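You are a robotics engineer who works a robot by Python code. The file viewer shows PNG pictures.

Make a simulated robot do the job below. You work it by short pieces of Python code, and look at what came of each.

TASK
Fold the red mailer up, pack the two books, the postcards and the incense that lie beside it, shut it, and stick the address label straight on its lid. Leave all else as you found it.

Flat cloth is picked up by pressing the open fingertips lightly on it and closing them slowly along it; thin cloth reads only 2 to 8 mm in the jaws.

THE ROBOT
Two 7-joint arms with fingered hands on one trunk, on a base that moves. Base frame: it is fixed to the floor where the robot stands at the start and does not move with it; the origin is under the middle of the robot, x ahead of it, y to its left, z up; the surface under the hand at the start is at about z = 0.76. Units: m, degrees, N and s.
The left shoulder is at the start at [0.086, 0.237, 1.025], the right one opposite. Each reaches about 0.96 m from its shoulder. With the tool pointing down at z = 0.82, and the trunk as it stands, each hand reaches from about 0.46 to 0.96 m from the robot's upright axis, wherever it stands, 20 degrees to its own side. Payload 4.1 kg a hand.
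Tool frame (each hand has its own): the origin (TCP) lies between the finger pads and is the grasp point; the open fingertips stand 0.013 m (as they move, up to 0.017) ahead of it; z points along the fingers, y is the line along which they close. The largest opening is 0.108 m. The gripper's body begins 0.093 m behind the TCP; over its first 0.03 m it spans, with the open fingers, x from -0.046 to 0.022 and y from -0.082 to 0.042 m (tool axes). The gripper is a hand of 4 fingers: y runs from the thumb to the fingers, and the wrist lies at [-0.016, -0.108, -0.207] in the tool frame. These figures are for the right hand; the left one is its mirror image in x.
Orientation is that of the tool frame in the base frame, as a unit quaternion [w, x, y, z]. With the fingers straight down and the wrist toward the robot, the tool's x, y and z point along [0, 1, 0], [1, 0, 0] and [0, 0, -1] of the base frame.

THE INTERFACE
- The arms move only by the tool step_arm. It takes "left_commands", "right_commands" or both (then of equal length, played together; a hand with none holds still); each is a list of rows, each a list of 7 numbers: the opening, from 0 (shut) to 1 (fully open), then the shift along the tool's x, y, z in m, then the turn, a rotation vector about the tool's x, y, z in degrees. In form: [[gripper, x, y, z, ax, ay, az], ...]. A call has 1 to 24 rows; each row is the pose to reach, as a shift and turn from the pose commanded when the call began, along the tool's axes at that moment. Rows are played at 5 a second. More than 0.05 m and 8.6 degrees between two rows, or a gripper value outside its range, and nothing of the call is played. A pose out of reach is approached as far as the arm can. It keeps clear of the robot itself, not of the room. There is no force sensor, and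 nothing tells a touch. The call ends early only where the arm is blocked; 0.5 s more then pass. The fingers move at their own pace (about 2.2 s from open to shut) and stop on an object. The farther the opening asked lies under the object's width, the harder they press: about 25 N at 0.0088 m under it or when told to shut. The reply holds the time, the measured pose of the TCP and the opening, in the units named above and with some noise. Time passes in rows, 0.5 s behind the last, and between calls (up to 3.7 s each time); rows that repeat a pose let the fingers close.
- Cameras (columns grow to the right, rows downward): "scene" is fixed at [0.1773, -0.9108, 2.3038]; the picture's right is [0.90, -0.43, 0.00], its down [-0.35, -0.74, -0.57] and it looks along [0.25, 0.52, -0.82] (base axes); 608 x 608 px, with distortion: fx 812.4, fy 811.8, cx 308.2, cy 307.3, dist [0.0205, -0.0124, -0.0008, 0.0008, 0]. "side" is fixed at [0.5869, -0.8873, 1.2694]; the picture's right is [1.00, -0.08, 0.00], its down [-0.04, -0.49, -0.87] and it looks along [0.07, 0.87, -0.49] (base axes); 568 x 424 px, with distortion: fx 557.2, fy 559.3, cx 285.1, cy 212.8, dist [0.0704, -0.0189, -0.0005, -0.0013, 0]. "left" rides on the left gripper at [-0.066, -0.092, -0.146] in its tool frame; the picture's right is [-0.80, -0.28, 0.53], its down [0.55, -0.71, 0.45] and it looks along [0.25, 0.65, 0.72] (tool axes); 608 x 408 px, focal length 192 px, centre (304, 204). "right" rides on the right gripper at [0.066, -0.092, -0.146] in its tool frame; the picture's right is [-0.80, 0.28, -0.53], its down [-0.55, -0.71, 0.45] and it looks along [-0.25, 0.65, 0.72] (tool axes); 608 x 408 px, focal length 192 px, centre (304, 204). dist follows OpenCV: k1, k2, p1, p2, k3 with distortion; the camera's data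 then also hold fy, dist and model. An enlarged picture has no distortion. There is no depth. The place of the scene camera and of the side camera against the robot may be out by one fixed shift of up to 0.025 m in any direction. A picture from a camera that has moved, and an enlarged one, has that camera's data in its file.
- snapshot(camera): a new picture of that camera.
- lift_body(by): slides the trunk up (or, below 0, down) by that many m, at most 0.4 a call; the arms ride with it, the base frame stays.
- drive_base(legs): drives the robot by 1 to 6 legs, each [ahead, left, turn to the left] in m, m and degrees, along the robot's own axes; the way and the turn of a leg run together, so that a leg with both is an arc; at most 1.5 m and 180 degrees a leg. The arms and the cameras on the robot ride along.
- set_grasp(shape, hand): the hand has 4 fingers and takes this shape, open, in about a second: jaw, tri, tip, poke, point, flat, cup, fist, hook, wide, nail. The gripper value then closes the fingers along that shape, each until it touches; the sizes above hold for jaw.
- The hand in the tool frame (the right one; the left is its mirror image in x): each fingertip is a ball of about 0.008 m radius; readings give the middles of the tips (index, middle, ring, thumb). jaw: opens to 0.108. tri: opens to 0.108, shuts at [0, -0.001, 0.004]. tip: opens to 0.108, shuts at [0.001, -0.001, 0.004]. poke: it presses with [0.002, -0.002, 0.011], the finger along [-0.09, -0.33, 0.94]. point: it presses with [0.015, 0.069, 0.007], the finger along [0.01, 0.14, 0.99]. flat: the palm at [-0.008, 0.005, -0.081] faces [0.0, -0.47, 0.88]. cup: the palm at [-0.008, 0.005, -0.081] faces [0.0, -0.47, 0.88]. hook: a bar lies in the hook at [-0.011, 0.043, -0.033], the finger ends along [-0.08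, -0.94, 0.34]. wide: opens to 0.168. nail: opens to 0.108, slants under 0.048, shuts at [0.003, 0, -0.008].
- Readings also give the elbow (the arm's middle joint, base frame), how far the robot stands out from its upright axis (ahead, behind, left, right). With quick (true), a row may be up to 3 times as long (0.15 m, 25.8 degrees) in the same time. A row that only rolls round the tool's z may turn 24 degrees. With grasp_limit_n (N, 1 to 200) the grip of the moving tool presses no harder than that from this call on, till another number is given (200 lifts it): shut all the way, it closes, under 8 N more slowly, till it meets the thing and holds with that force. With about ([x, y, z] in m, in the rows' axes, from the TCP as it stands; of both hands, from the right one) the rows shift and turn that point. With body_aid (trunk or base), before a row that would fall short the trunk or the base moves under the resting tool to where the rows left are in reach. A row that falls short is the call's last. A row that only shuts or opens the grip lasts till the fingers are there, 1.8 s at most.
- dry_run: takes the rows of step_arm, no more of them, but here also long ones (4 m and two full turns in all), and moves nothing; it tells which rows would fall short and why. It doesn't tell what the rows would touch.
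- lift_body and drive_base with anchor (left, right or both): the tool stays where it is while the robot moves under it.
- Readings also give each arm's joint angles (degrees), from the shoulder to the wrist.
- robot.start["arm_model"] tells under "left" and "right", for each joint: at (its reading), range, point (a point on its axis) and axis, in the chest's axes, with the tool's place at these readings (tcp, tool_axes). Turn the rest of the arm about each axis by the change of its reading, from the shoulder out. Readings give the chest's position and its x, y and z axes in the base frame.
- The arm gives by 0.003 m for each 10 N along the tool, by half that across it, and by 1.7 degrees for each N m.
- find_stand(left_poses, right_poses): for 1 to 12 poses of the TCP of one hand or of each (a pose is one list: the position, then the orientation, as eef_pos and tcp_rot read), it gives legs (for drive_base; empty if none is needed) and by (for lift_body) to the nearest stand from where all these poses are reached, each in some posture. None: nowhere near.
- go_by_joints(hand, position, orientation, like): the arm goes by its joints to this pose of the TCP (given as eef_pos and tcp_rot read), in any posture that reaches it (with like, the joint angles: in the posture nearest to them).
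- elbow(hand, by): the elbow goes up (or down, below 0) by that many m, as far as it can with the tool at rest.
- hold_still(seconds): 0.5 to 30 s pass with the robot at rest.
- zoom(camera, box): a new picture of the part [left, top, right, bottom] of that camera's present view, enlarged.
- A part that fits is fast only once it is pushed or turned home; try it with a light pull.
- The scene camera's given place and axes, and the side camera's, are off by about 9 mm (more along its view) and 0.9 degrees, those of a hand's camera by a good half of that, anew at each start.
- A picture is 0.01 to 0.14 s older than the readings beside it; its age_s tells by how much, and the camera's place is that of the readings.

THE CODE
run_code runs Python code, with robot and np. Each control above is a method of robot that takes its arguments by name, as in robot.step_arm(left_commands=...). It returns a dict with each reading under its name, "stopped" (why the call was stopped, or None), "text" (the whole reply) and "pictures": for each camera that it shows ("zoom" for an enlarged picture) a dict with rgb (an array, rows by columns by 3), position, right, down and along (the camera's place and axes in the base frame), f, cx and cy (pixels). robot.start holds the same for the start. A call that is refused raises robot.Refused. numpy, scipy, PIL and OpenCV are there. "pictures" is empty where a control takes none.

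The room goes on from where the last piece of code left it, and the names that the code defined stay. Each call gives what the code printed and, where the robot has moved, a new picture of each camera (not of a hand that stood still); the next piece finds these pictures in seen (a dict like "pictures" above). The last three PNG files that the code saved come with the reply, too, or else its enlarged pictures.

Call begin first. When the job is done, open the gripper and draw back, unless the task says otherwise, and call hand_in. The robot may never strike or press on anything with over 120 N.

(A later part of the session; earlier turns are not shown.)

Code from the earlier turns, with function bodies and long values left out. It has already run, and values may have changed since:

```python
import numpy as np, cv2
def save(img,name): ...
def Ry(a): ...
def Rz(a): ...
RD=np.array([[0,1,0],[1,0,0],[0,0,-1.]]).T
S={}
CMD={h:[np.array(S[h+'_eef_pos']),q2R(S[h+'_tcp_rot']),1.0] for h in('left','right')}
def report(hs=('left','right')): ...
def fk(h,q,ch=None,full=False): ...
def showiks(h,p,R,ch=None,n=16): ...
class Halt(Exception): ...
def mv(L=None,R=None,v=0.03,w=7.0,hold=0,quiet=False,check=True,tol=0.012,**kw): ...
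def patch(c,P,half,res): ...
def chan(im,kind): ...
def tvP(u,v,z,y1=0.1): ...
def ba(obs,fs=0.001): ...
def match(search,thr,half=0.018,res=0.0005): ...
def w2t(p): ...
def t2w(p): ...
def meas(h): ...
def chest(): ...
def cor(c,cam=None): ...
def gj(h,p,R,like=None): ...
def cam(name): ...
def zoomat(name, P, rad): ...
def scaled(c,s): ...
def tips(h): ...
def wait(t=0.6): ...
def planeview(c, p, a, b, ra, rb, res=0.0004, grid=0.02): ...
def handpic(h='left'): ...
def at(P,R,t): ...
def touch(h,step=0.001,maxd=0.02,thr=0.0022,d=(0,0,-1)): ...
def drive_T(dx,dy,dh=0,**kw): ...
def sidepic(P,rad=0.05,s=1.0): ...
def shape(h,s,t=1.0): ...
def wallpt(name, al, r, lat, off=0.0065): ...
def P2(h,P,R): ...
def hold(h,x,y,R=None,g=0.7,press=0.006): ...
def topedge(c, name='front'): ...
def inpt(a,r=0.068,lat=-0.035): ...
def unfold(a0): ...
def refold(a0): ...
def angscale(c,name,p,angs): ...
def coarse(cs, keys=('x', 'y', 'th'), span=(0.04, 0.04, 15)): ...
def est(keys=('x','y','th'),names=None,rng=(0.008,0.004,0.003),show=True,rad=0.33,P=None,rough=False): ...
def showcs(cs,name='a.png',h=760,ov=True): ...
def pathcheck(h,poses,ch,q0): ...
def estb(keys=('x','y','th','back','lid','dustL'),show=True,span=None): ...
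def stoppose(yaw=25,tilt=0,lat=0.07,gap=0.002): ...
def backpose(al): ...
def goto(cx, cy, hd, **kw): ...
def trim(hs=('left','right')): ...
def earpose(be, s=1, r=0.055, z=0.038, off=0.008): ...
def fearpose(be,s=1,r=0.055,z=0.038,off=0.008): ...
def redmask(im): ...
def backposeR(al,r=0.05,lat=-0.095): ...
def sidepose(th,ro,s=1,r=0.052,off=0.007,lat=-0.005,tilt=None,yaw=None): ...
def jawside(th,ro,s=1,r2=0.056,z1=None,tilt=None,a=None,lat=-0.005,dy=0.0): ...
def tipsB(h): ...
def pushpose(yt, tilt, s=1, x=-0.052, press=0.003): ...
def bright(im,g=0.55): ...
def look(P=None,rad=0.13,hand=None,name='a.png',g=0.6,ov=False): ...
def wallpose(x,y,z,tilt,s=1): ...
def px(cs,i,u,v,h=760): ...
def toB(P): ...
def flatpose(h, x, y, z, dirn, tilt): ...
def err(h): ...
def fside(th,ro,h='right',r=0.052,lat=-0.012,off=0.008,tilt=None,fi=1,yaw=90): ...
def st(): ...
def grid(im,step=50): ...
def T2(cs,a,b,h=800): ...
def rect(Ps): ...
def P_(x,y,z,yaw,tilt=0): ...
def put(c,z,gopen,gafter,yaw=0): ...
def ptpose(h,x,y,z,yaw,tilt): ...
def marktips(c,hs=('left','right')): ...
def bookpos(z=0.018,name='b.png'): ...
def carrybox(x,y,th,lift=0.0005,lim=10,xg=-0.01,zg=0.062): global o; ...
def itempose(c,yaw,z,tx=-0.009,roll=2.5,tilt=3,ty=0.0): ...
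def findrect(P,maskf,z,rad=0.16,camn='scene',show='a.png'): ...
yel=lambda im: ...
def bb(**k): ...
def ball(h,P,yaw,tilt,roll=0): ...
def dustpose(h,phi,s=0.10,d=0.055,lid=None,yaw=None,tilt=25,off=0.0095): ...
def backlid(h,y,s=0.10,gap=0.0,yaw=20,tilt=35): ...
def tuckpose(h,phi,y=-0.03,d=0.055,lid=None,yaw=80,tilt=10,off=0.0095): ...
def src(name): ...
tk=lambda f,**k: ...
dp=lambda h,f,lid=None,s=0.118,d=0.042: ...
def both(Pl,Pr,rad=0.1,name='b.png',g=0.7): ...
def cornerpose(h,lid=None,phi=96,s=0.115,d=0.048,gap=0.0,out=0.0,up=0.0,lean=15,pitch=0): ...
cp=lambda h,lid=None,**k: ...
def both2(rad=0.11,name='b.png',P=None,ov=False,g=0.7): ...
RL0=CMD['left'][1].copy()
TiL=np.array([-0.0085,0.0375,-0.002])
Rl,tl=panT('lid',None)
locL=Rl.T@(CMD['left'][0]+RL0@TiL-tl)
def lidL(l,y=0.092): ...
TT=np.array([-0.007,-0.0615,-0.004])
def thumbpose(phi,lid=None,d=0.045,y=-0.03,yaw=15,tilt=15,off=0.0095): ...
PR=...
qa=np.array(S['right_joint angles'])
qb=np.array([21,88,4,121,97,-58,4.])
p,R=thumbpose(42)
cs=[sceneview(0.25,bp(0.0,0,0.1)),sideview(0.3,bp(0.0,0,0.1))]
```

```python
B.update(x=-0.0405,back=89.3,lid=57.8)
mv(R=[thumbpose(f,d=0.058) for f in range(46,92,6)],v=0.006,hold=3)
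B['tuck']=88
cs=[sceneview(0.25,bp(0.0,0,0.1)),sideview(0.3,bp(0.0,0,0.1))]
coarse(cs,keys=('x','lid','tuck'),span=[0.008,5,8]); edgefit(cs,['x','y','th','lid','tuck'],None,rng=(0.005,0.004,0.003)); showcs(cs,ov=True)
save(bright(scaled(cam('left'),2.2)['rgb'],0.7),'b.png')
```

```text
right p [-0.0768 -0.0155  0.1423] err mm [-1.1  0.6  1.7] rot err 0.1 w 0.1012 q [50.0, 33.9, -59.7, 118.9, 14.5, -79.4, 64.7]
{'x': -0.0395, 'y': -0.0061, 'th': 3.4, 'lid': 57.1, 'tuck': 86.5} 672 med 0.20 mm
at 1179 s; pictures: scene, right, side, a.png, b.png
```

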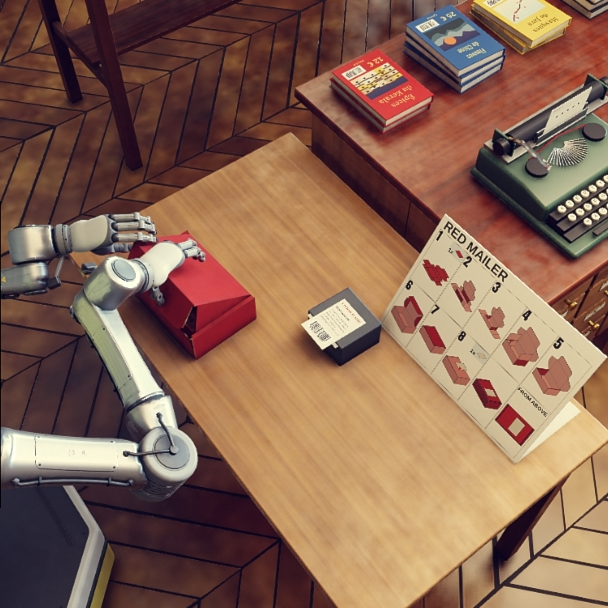

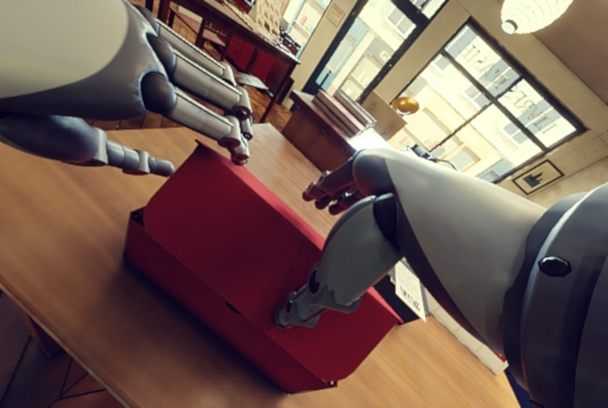

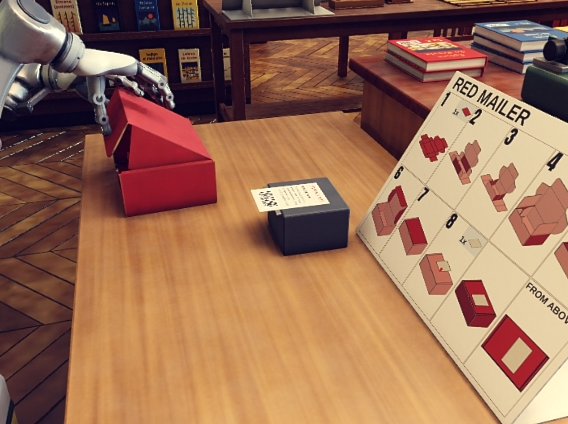

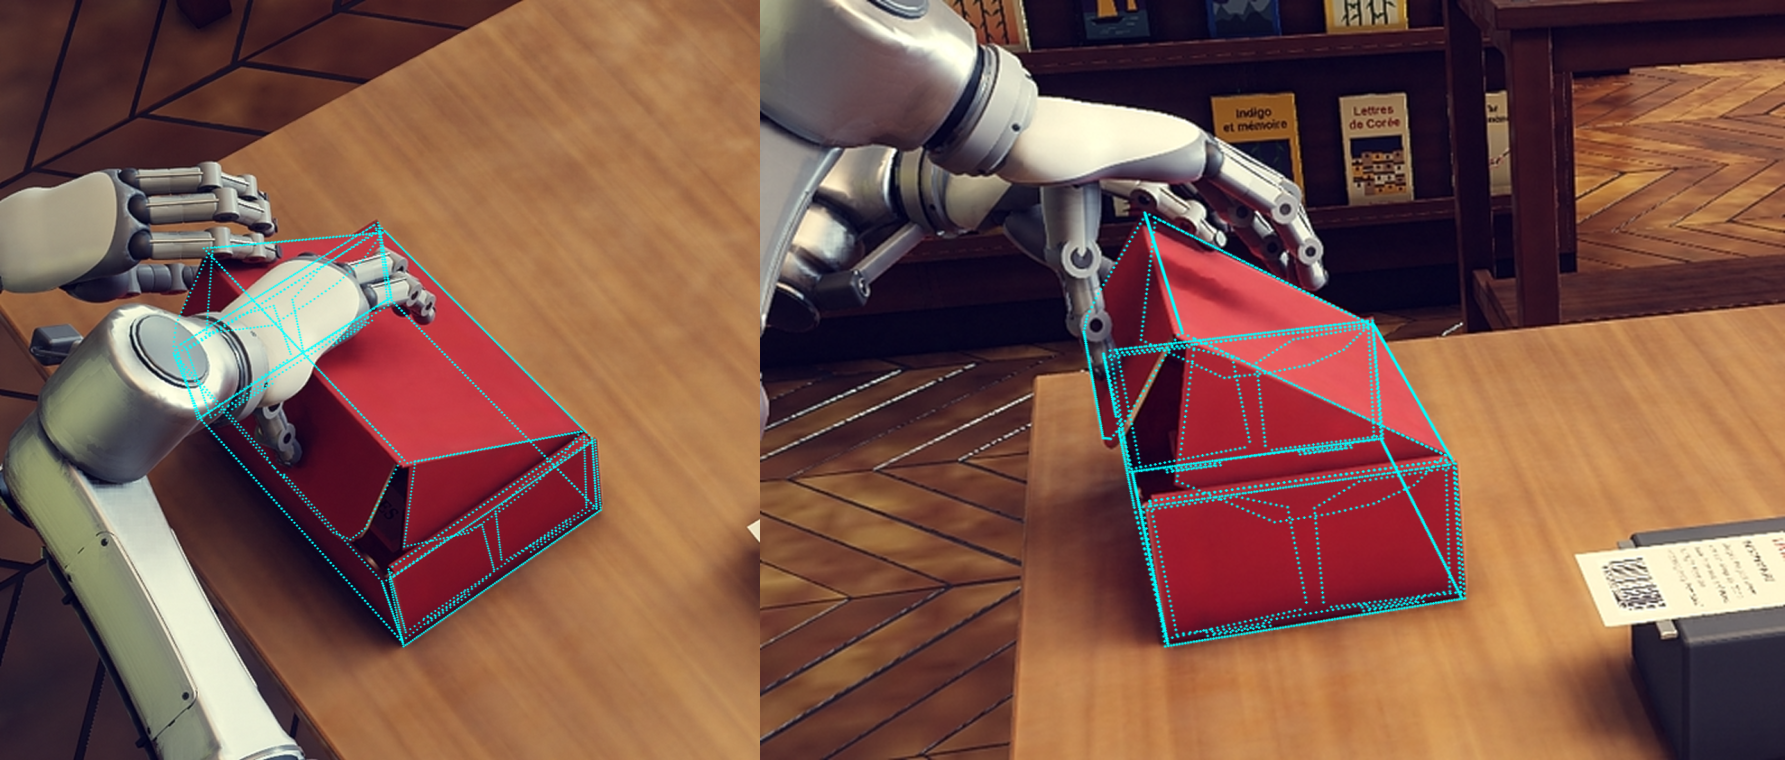

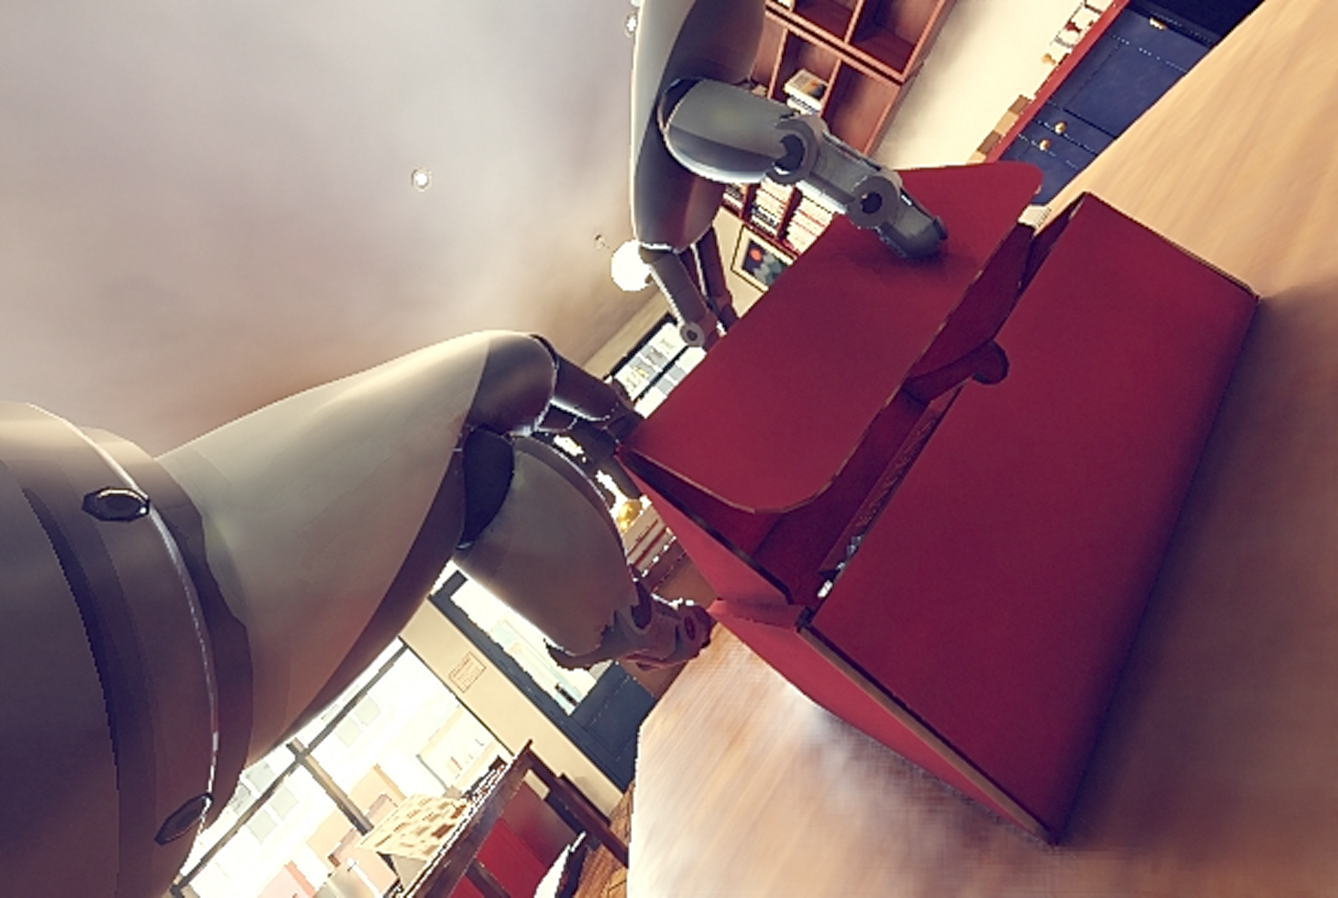

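```python
B.update(x=-0.040,lid=57.5)
mv(R=[thumbpose(f,d=0.057) for f in (93,97,101,105)],v=0.004,hold=3)
B['tuck']=103
cs=[sceneview(0.25,bp(0.0,0,0.1)),sideview(0.3,bp(0.0,0,0.1))]
coarse(cs,keys=('x','back','lid','tuck'),span=[0.008,3,5,8]); edgefit(cs,['x','y','th','back','lid','tuck'],None,rng=(0.005,0.004,0.003)); showcs(cs,ov=False)
print('tuck tip',np.round(toB(pp('tuck',[0.401,0,0])),4))
z=zoomat('right',bp(-0.08,0,0.09),0.12); save(bright(z['rgb'],0.6),'b.png')
```

```text
right p [-0.0626 -0.0154  0.1358] err mm [-1.9 -0.5  3.6] rot err 0.3 w 0.1012 q [50.2, 33.2, -59.6, 115.8, 14.6, -77.0, 64.0]
{'x': -0.0385, 'y': -0.0051, 'th': 3.4, 'back': 88.4, 'lid': 58.3, 'tuck': 99.8} 644 med 0.24 mm
tuck tip [-0.0802  0.      0.1009]
at 1186 s; pictures: scene, right, side, a.png, b.png
```

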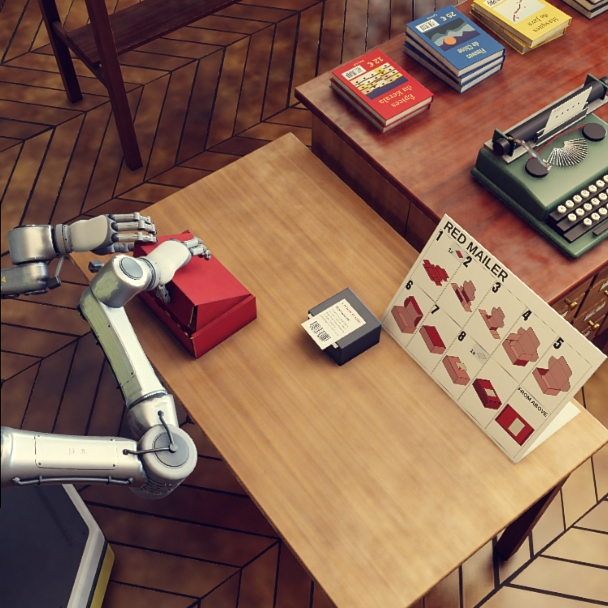

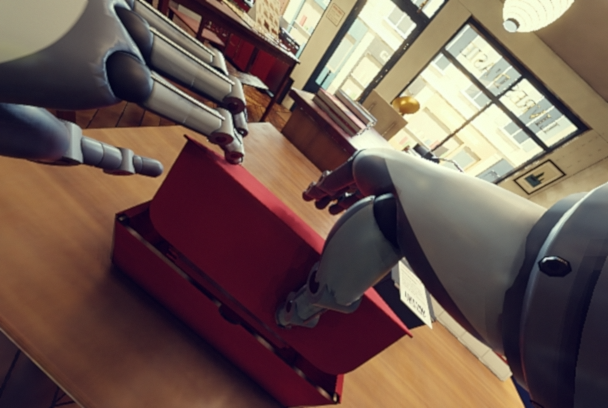

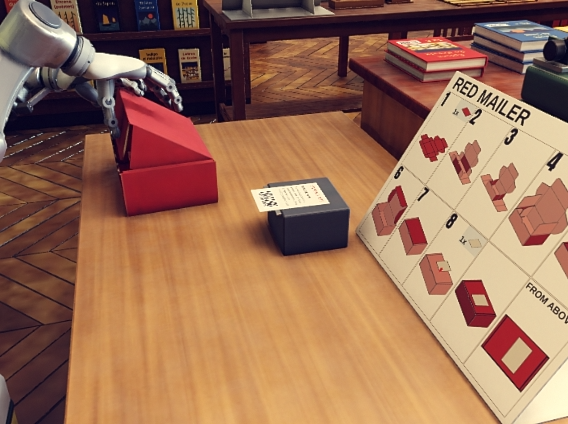

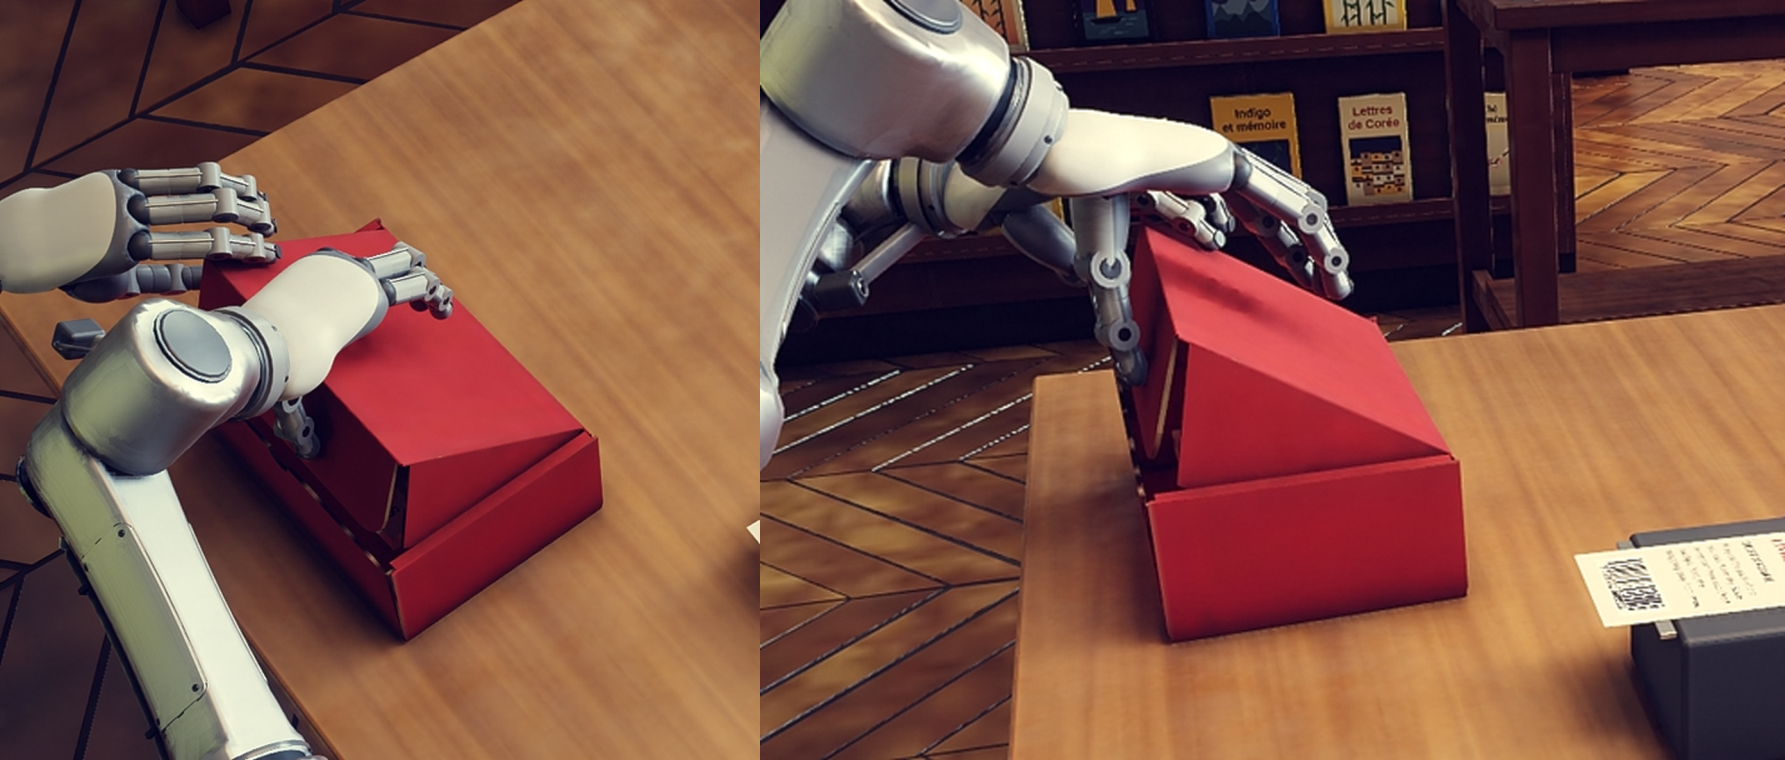

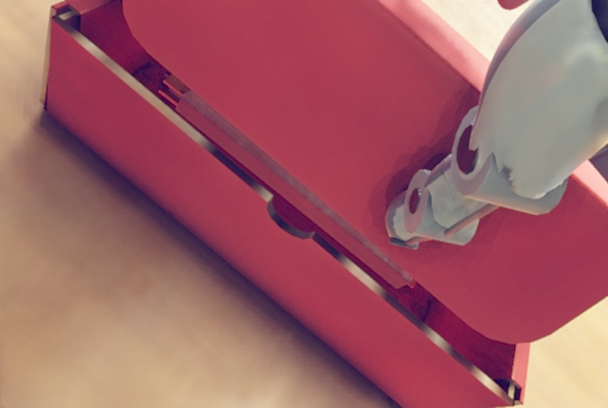

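```python
Rl,tl=panT('lid',None); locL=Rl.T@(CMD['left'][0]+RL0@TiL-tl); print('left index in lid frame',locL-[0.1645,0,0])
Rt,tt=panT('tuck',None); locT=Rt.T@(CMD['right'][0]+CMD['right'][1]@TT-tt); print('thumb in tuck frame',locT-[0.324,0,0])
l0=B['lid']; f0=B['tuck']
tp=lambda l,df,dd: thumbpose(f0+df,l,d=locT[0]-0.324+dd,y=locT[1],off=-locT[2])
mv(L=[lidL(l0+2,locL[1]),lidL(l0+5,locL[1])],R=[tp(l0+2,1,-0.001),tp(l0+5,1.5,-0.003)],v=0.003,hold=3)
B.update(lid=l0+5,tuck=f0+1.5)
cs=[sceneview(0.25,bp(0.0,0,0.1)),sideview(0.3,bp(0.0,0,0.1))]
edgefit(cs,['x','y','th','back','lid','tuck'],None,rng=(0.005,0.004,0.003)); showcs(cs,ov=False)
print('tuck tip',np.round(toB(pp('tuck',[0.401,0,0])),4))
z=zoomat('right',bp(-0.08,0,0.09),0.12); z2=zoomat('left',bp(-0.08,0,0.09),0.12); save(cv2.resize(np.hstack([bright(z['rgb'],0.6),bright(z2['rgb'],0.6)]),None,fx=1.45,fy=1.45),'b.png')
```

```text
left index in lid frame [ 0.1271  0.0907 -0.002 ]
thumb in tuck frame [ 0.059  -0.031  -0.0069]
  left p [-0.0836  0.11    0.1198] err mm [-1.7  0.7  0.5] rot err 0.4 w 0.0597 q [6.3, 21.1, -29.1, 117.1, -11.8, -23.5, 13.7]
  right p [-0.0625 -0.0144  0.1232] err mm [-1.6  0.6  3.1] rot err 0.2 w 0.1015 q [49.0, 32.8, -60.2, 114.9, 13.1, -75.8, 64.0]
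{'x': -0.0384, 'y': -0.005, 'th': 3.4, 'back': 88.4, 'lid': 62.9, 'tuck': 104.0} 677 med 0.24 mm
tuck tip [-0.0755  0.      0.0861]
at 1192 s; pictures: scene, right, left, side, a.png, b.png
```

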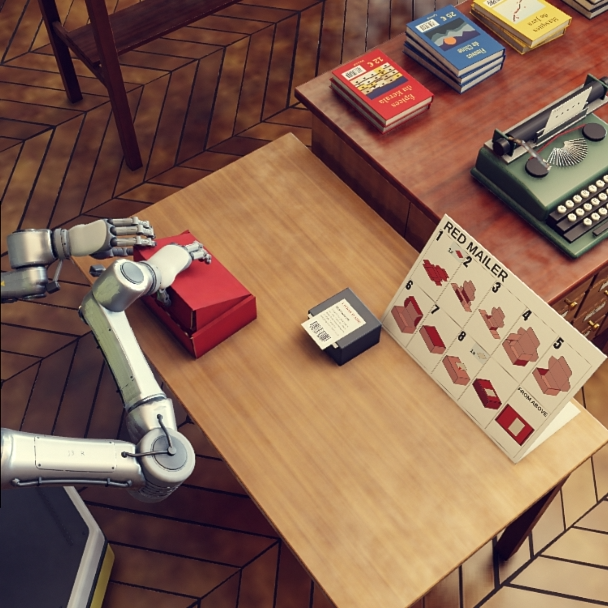

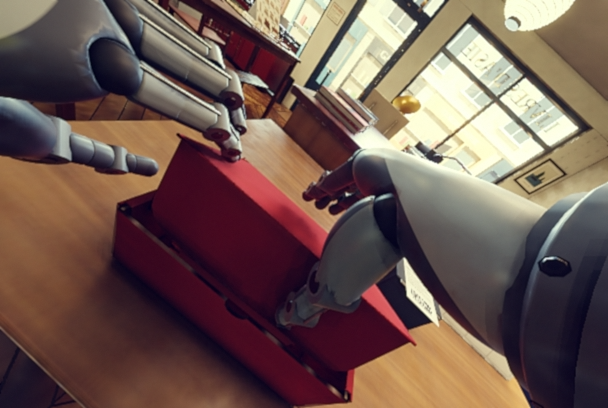

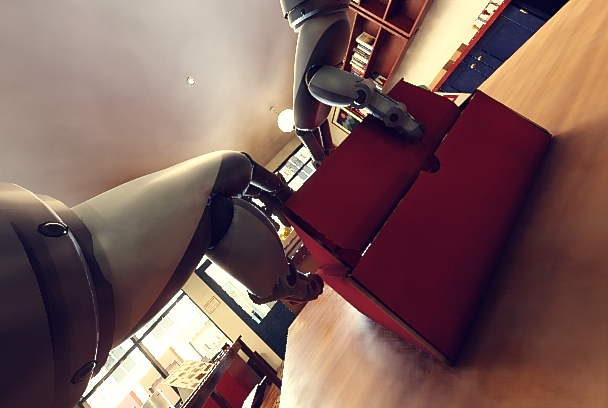

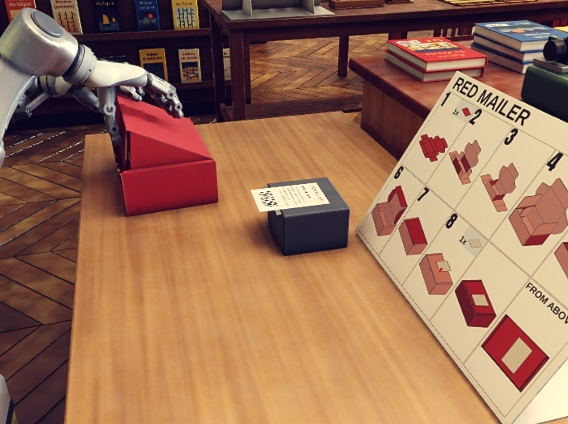

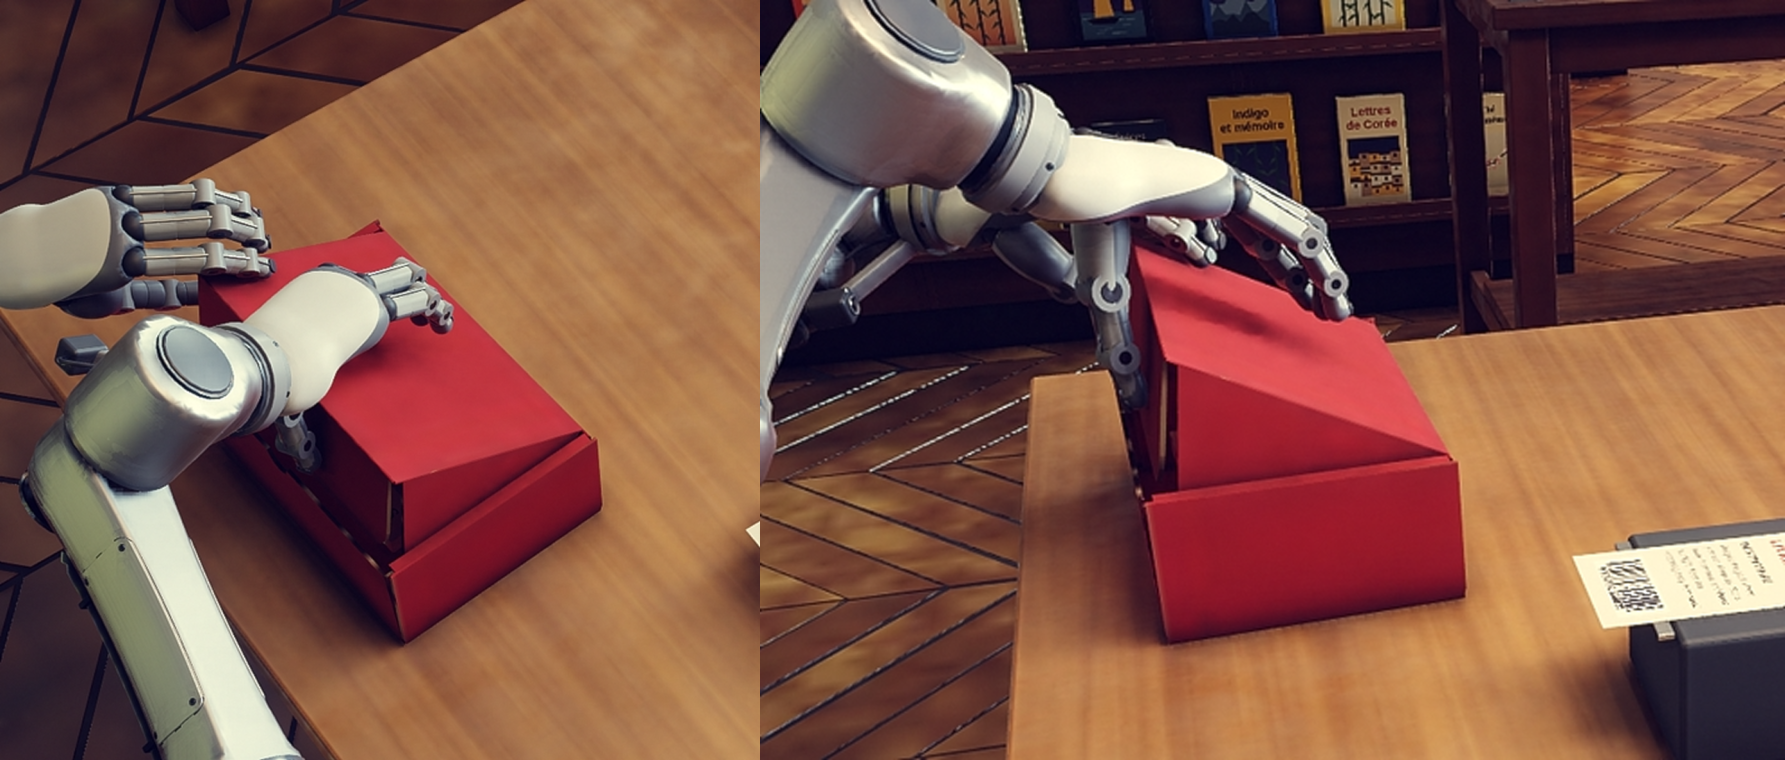

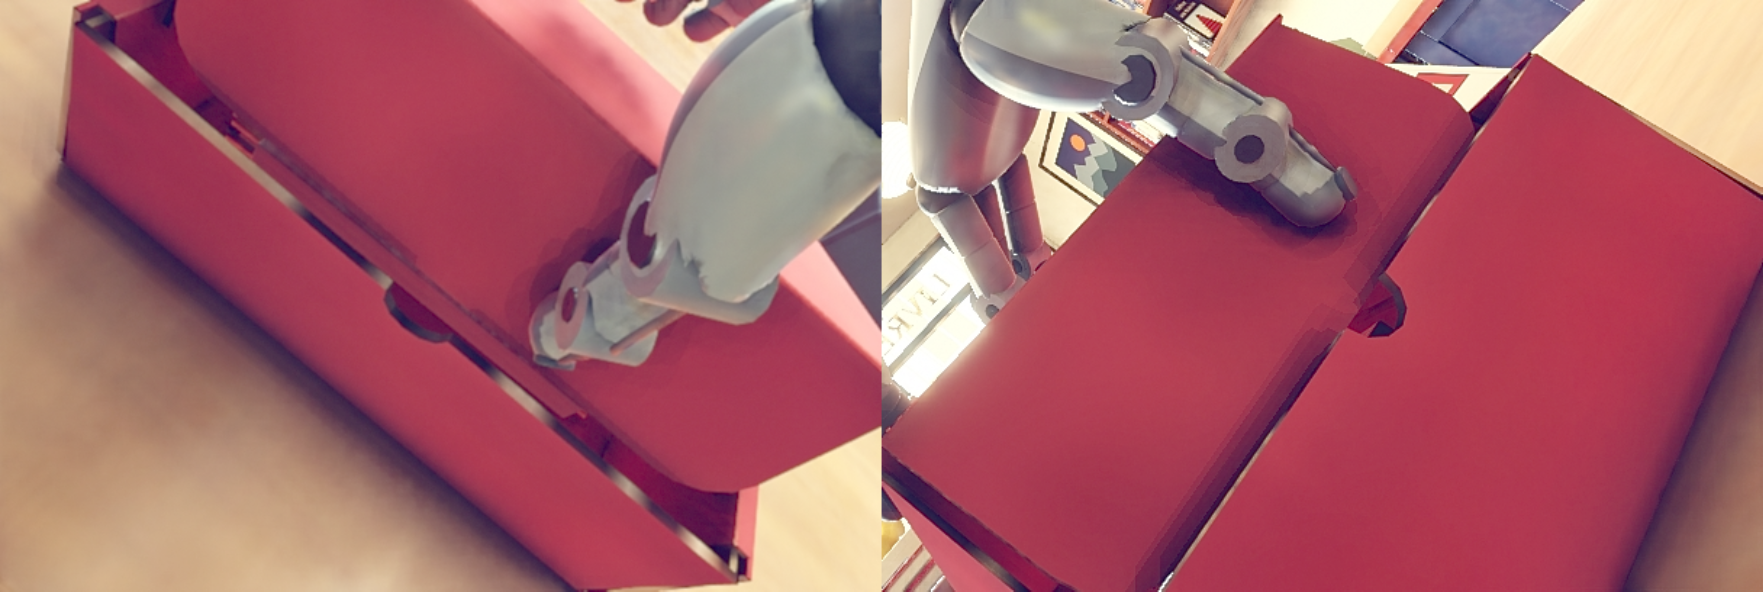

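```python
mv(L=[lidL(l0+8,locL[1]),lidL(l0+12,locL[1])],R=[tp(l0+8,0,-0.007),tp(l0+12,-2,-0.014)],v=0.003,hold=2)
mv(R=[(CMD['right'][0]+bR(np.eye(3))@np.array([-0.012,0,0.004]),),(CMD['right'][0]+bR(np.eye(3))@np.array([-0.025,0,0.02]),)],v=0.005,hold=2)
B.update(lid=l0+12,tuck=98)
cs=[sceneview(0.25,bp(0.0,0,0.1)),sideview(0.3,bp(0.0,0,0.1))]
edgefit(cs,['x','y','th','back','lid','tuck','front'],None,rng=(0.005,0.004,0.003)); showcs(cs,ov=False)
print('tuck tip',np.round(toB(pp('tuck',[0.401,0,0])),4))
def fronts(name='b.png',P=(-0.08,0,0.09),rad=0.12):
    z=zoomat('right',bp(*P),rad); z2=zoomat('left',bp(*P),rad); save(cv2.resize(np.hstack([bright(z['rgb'],0.6),bright(z2['rgb'],0.6)]),None,fx=1.45,fy=1.45),name)
fronts()
```

```text
left p [-0.089   0.1095  0.1062] err mm [-0.5  0.6  0.9] rot err 0.7 w 0.0602 q [4.4, 20.0, -29.0, 116.3, -12.9, -21.4, 13.1]
  right p [-0.0648 -0.015   0.1144] err mm [-1.6  0.1  2.6] rot err 0.3 w 0.1015 q [48.0, 32.8, -60.5, 114.7, 11.8, -75.1, 64.2]
  right p [-0.089  -0.0157  0.1351] err mm [-0.9  0.9  3.3] rot err 0.3 w 0.1054 q [48.2, 33.7, -60.5, 120.4, 12.2, -79.8, 65.3]
{'x': -0.0388, 'y': -0.0051, 'th': 3.4, 'back': 88.1, 'lid': 70.6, 'tuck': 95.8, 'front': 87.5} 724 med 0.20 mm
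tuck tip [-0.0849  0.      0.0679]
at 1199 s; pictures: scene, right, left, side, a.png, b.png
```

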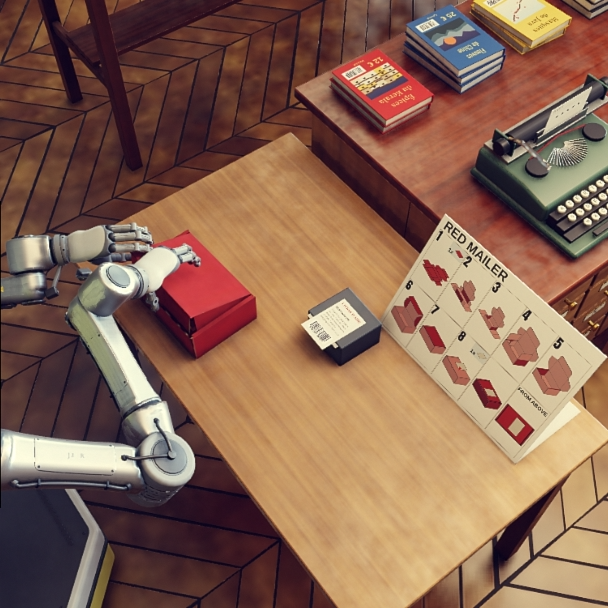

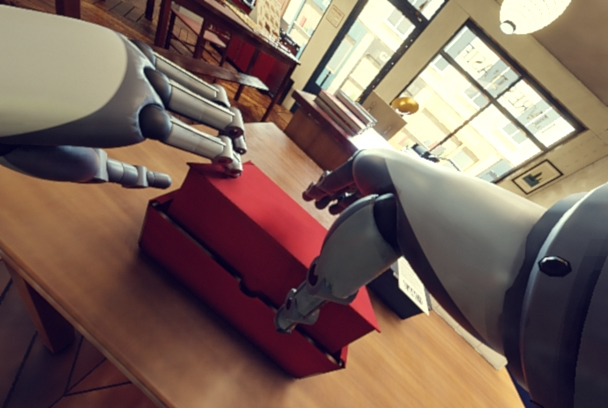

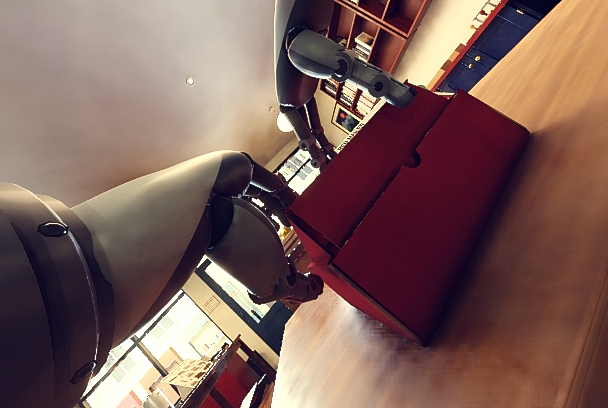

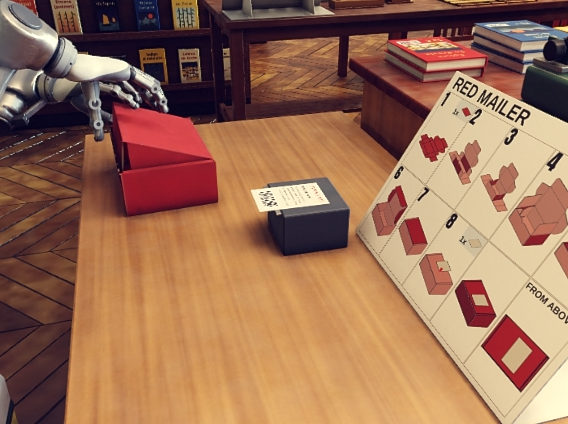

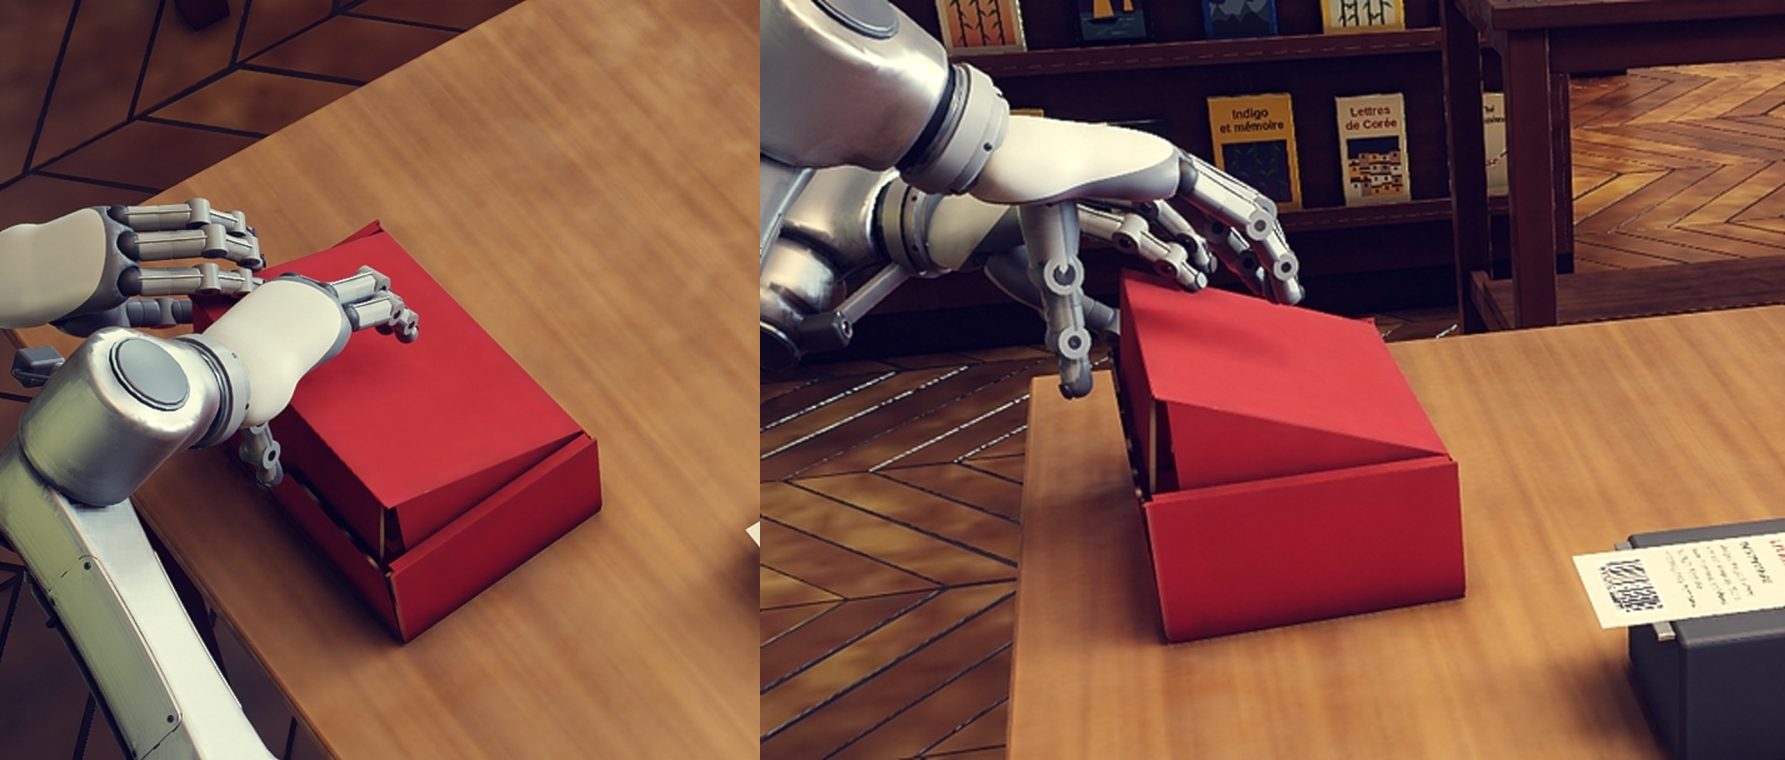

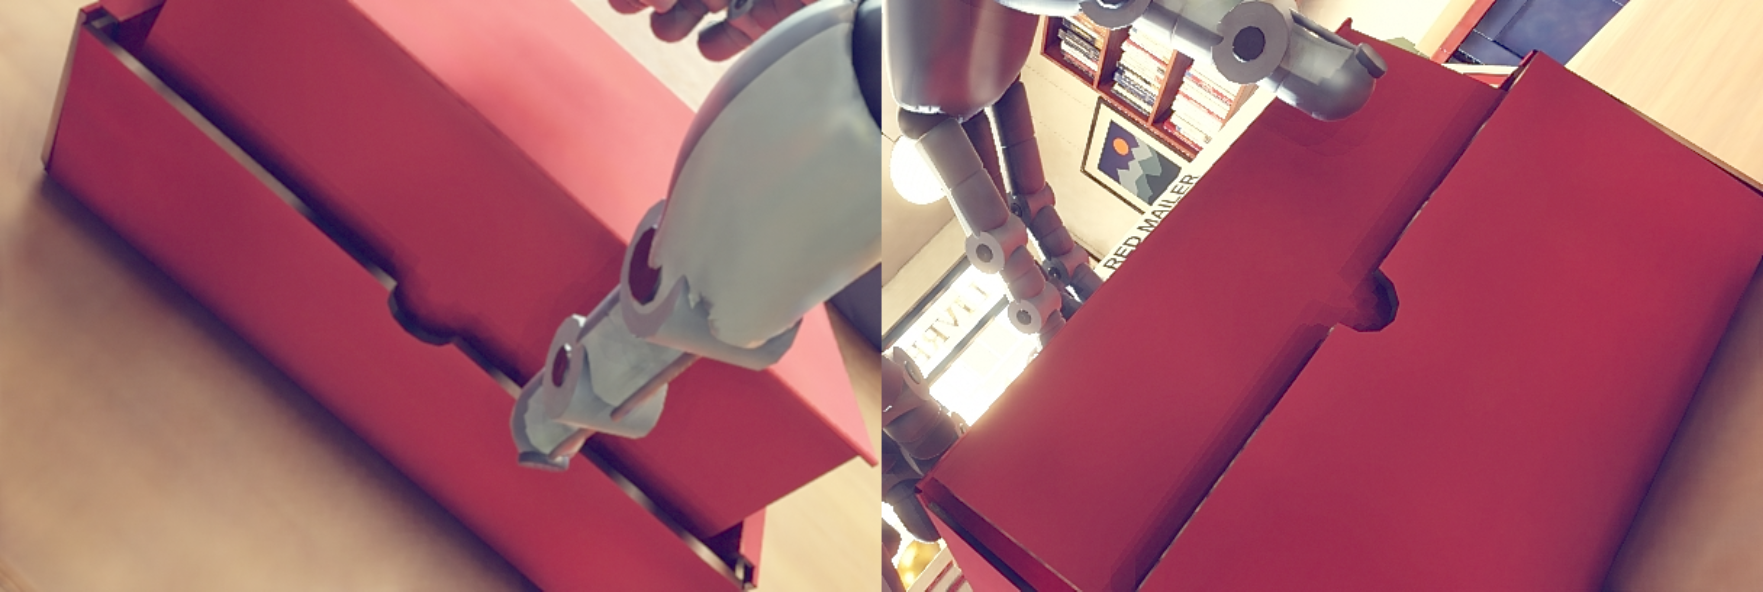

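```python
trim(['right'])
RT=CMD['right'][1].copy()
def lidT(l,gap=0.0,s=0.138,y=-0.005): return (pp('lid',[0.1645+s,y,-0.0095-gap],bb(lid=l))-RT@TT,RT)
l1=B['lid']
p,_=lidT(l1,0.02)
mv(R=[(np.r_[CMD['right'][0][:2],p[2]+0.012],RT),(p+[0,0,0.004],RT),lidT(l1,0.003)],v=0.01,quiet=True)
mv(R=[lidT(l1+1),lidT(l1+4)],v=0.003,hold=1)
mv(L=[(CMD['left'][0]+[0,0.015,0.015],),(CMD['left'][0]+[-0.01,0.09,0.03],)],v=0.012,quiet=True)
mv(R=[lidT(l) for l in np.arange(l1+6,87.1,3)],v=0.004,hold=2)
B.update(lid=86.5,tuck=92)
cs=[sceneview(0.25,bp(0.0,0,0.1)),sideview(0.3,bp(0.0,0,0.1))]
edgefit(cs,['x','y','th','back','lid'],None,rng=(0.005,0.004,0.003)); showcs(cs,ov=False); fronts()
```

```text
right p [-0.028   0.0119  0.1455] err mm [-0.1 -1.1 -0.7] rot err 0.2 w 0.1079 q [54.1, 29.1, -59.1, 108.2, 16.4, -75.1, 62.4]
  right p [-0.0338  0.0134  0.1196] err mm [ 1.3  0.8 -1.1] rot err 0.2 w 0.102 q [52.1, 29.0, -60.8, 107.6, 13.9, -73.3, 63.5]
{'x': -0.0385, 'y': -0.0051, 'th': 3.3, 'back': 88.3, 'lid': 84.6} 669 med 0.17 mm
at 1211 s; pictures: scene, right, left, side, a.png, b.png
```

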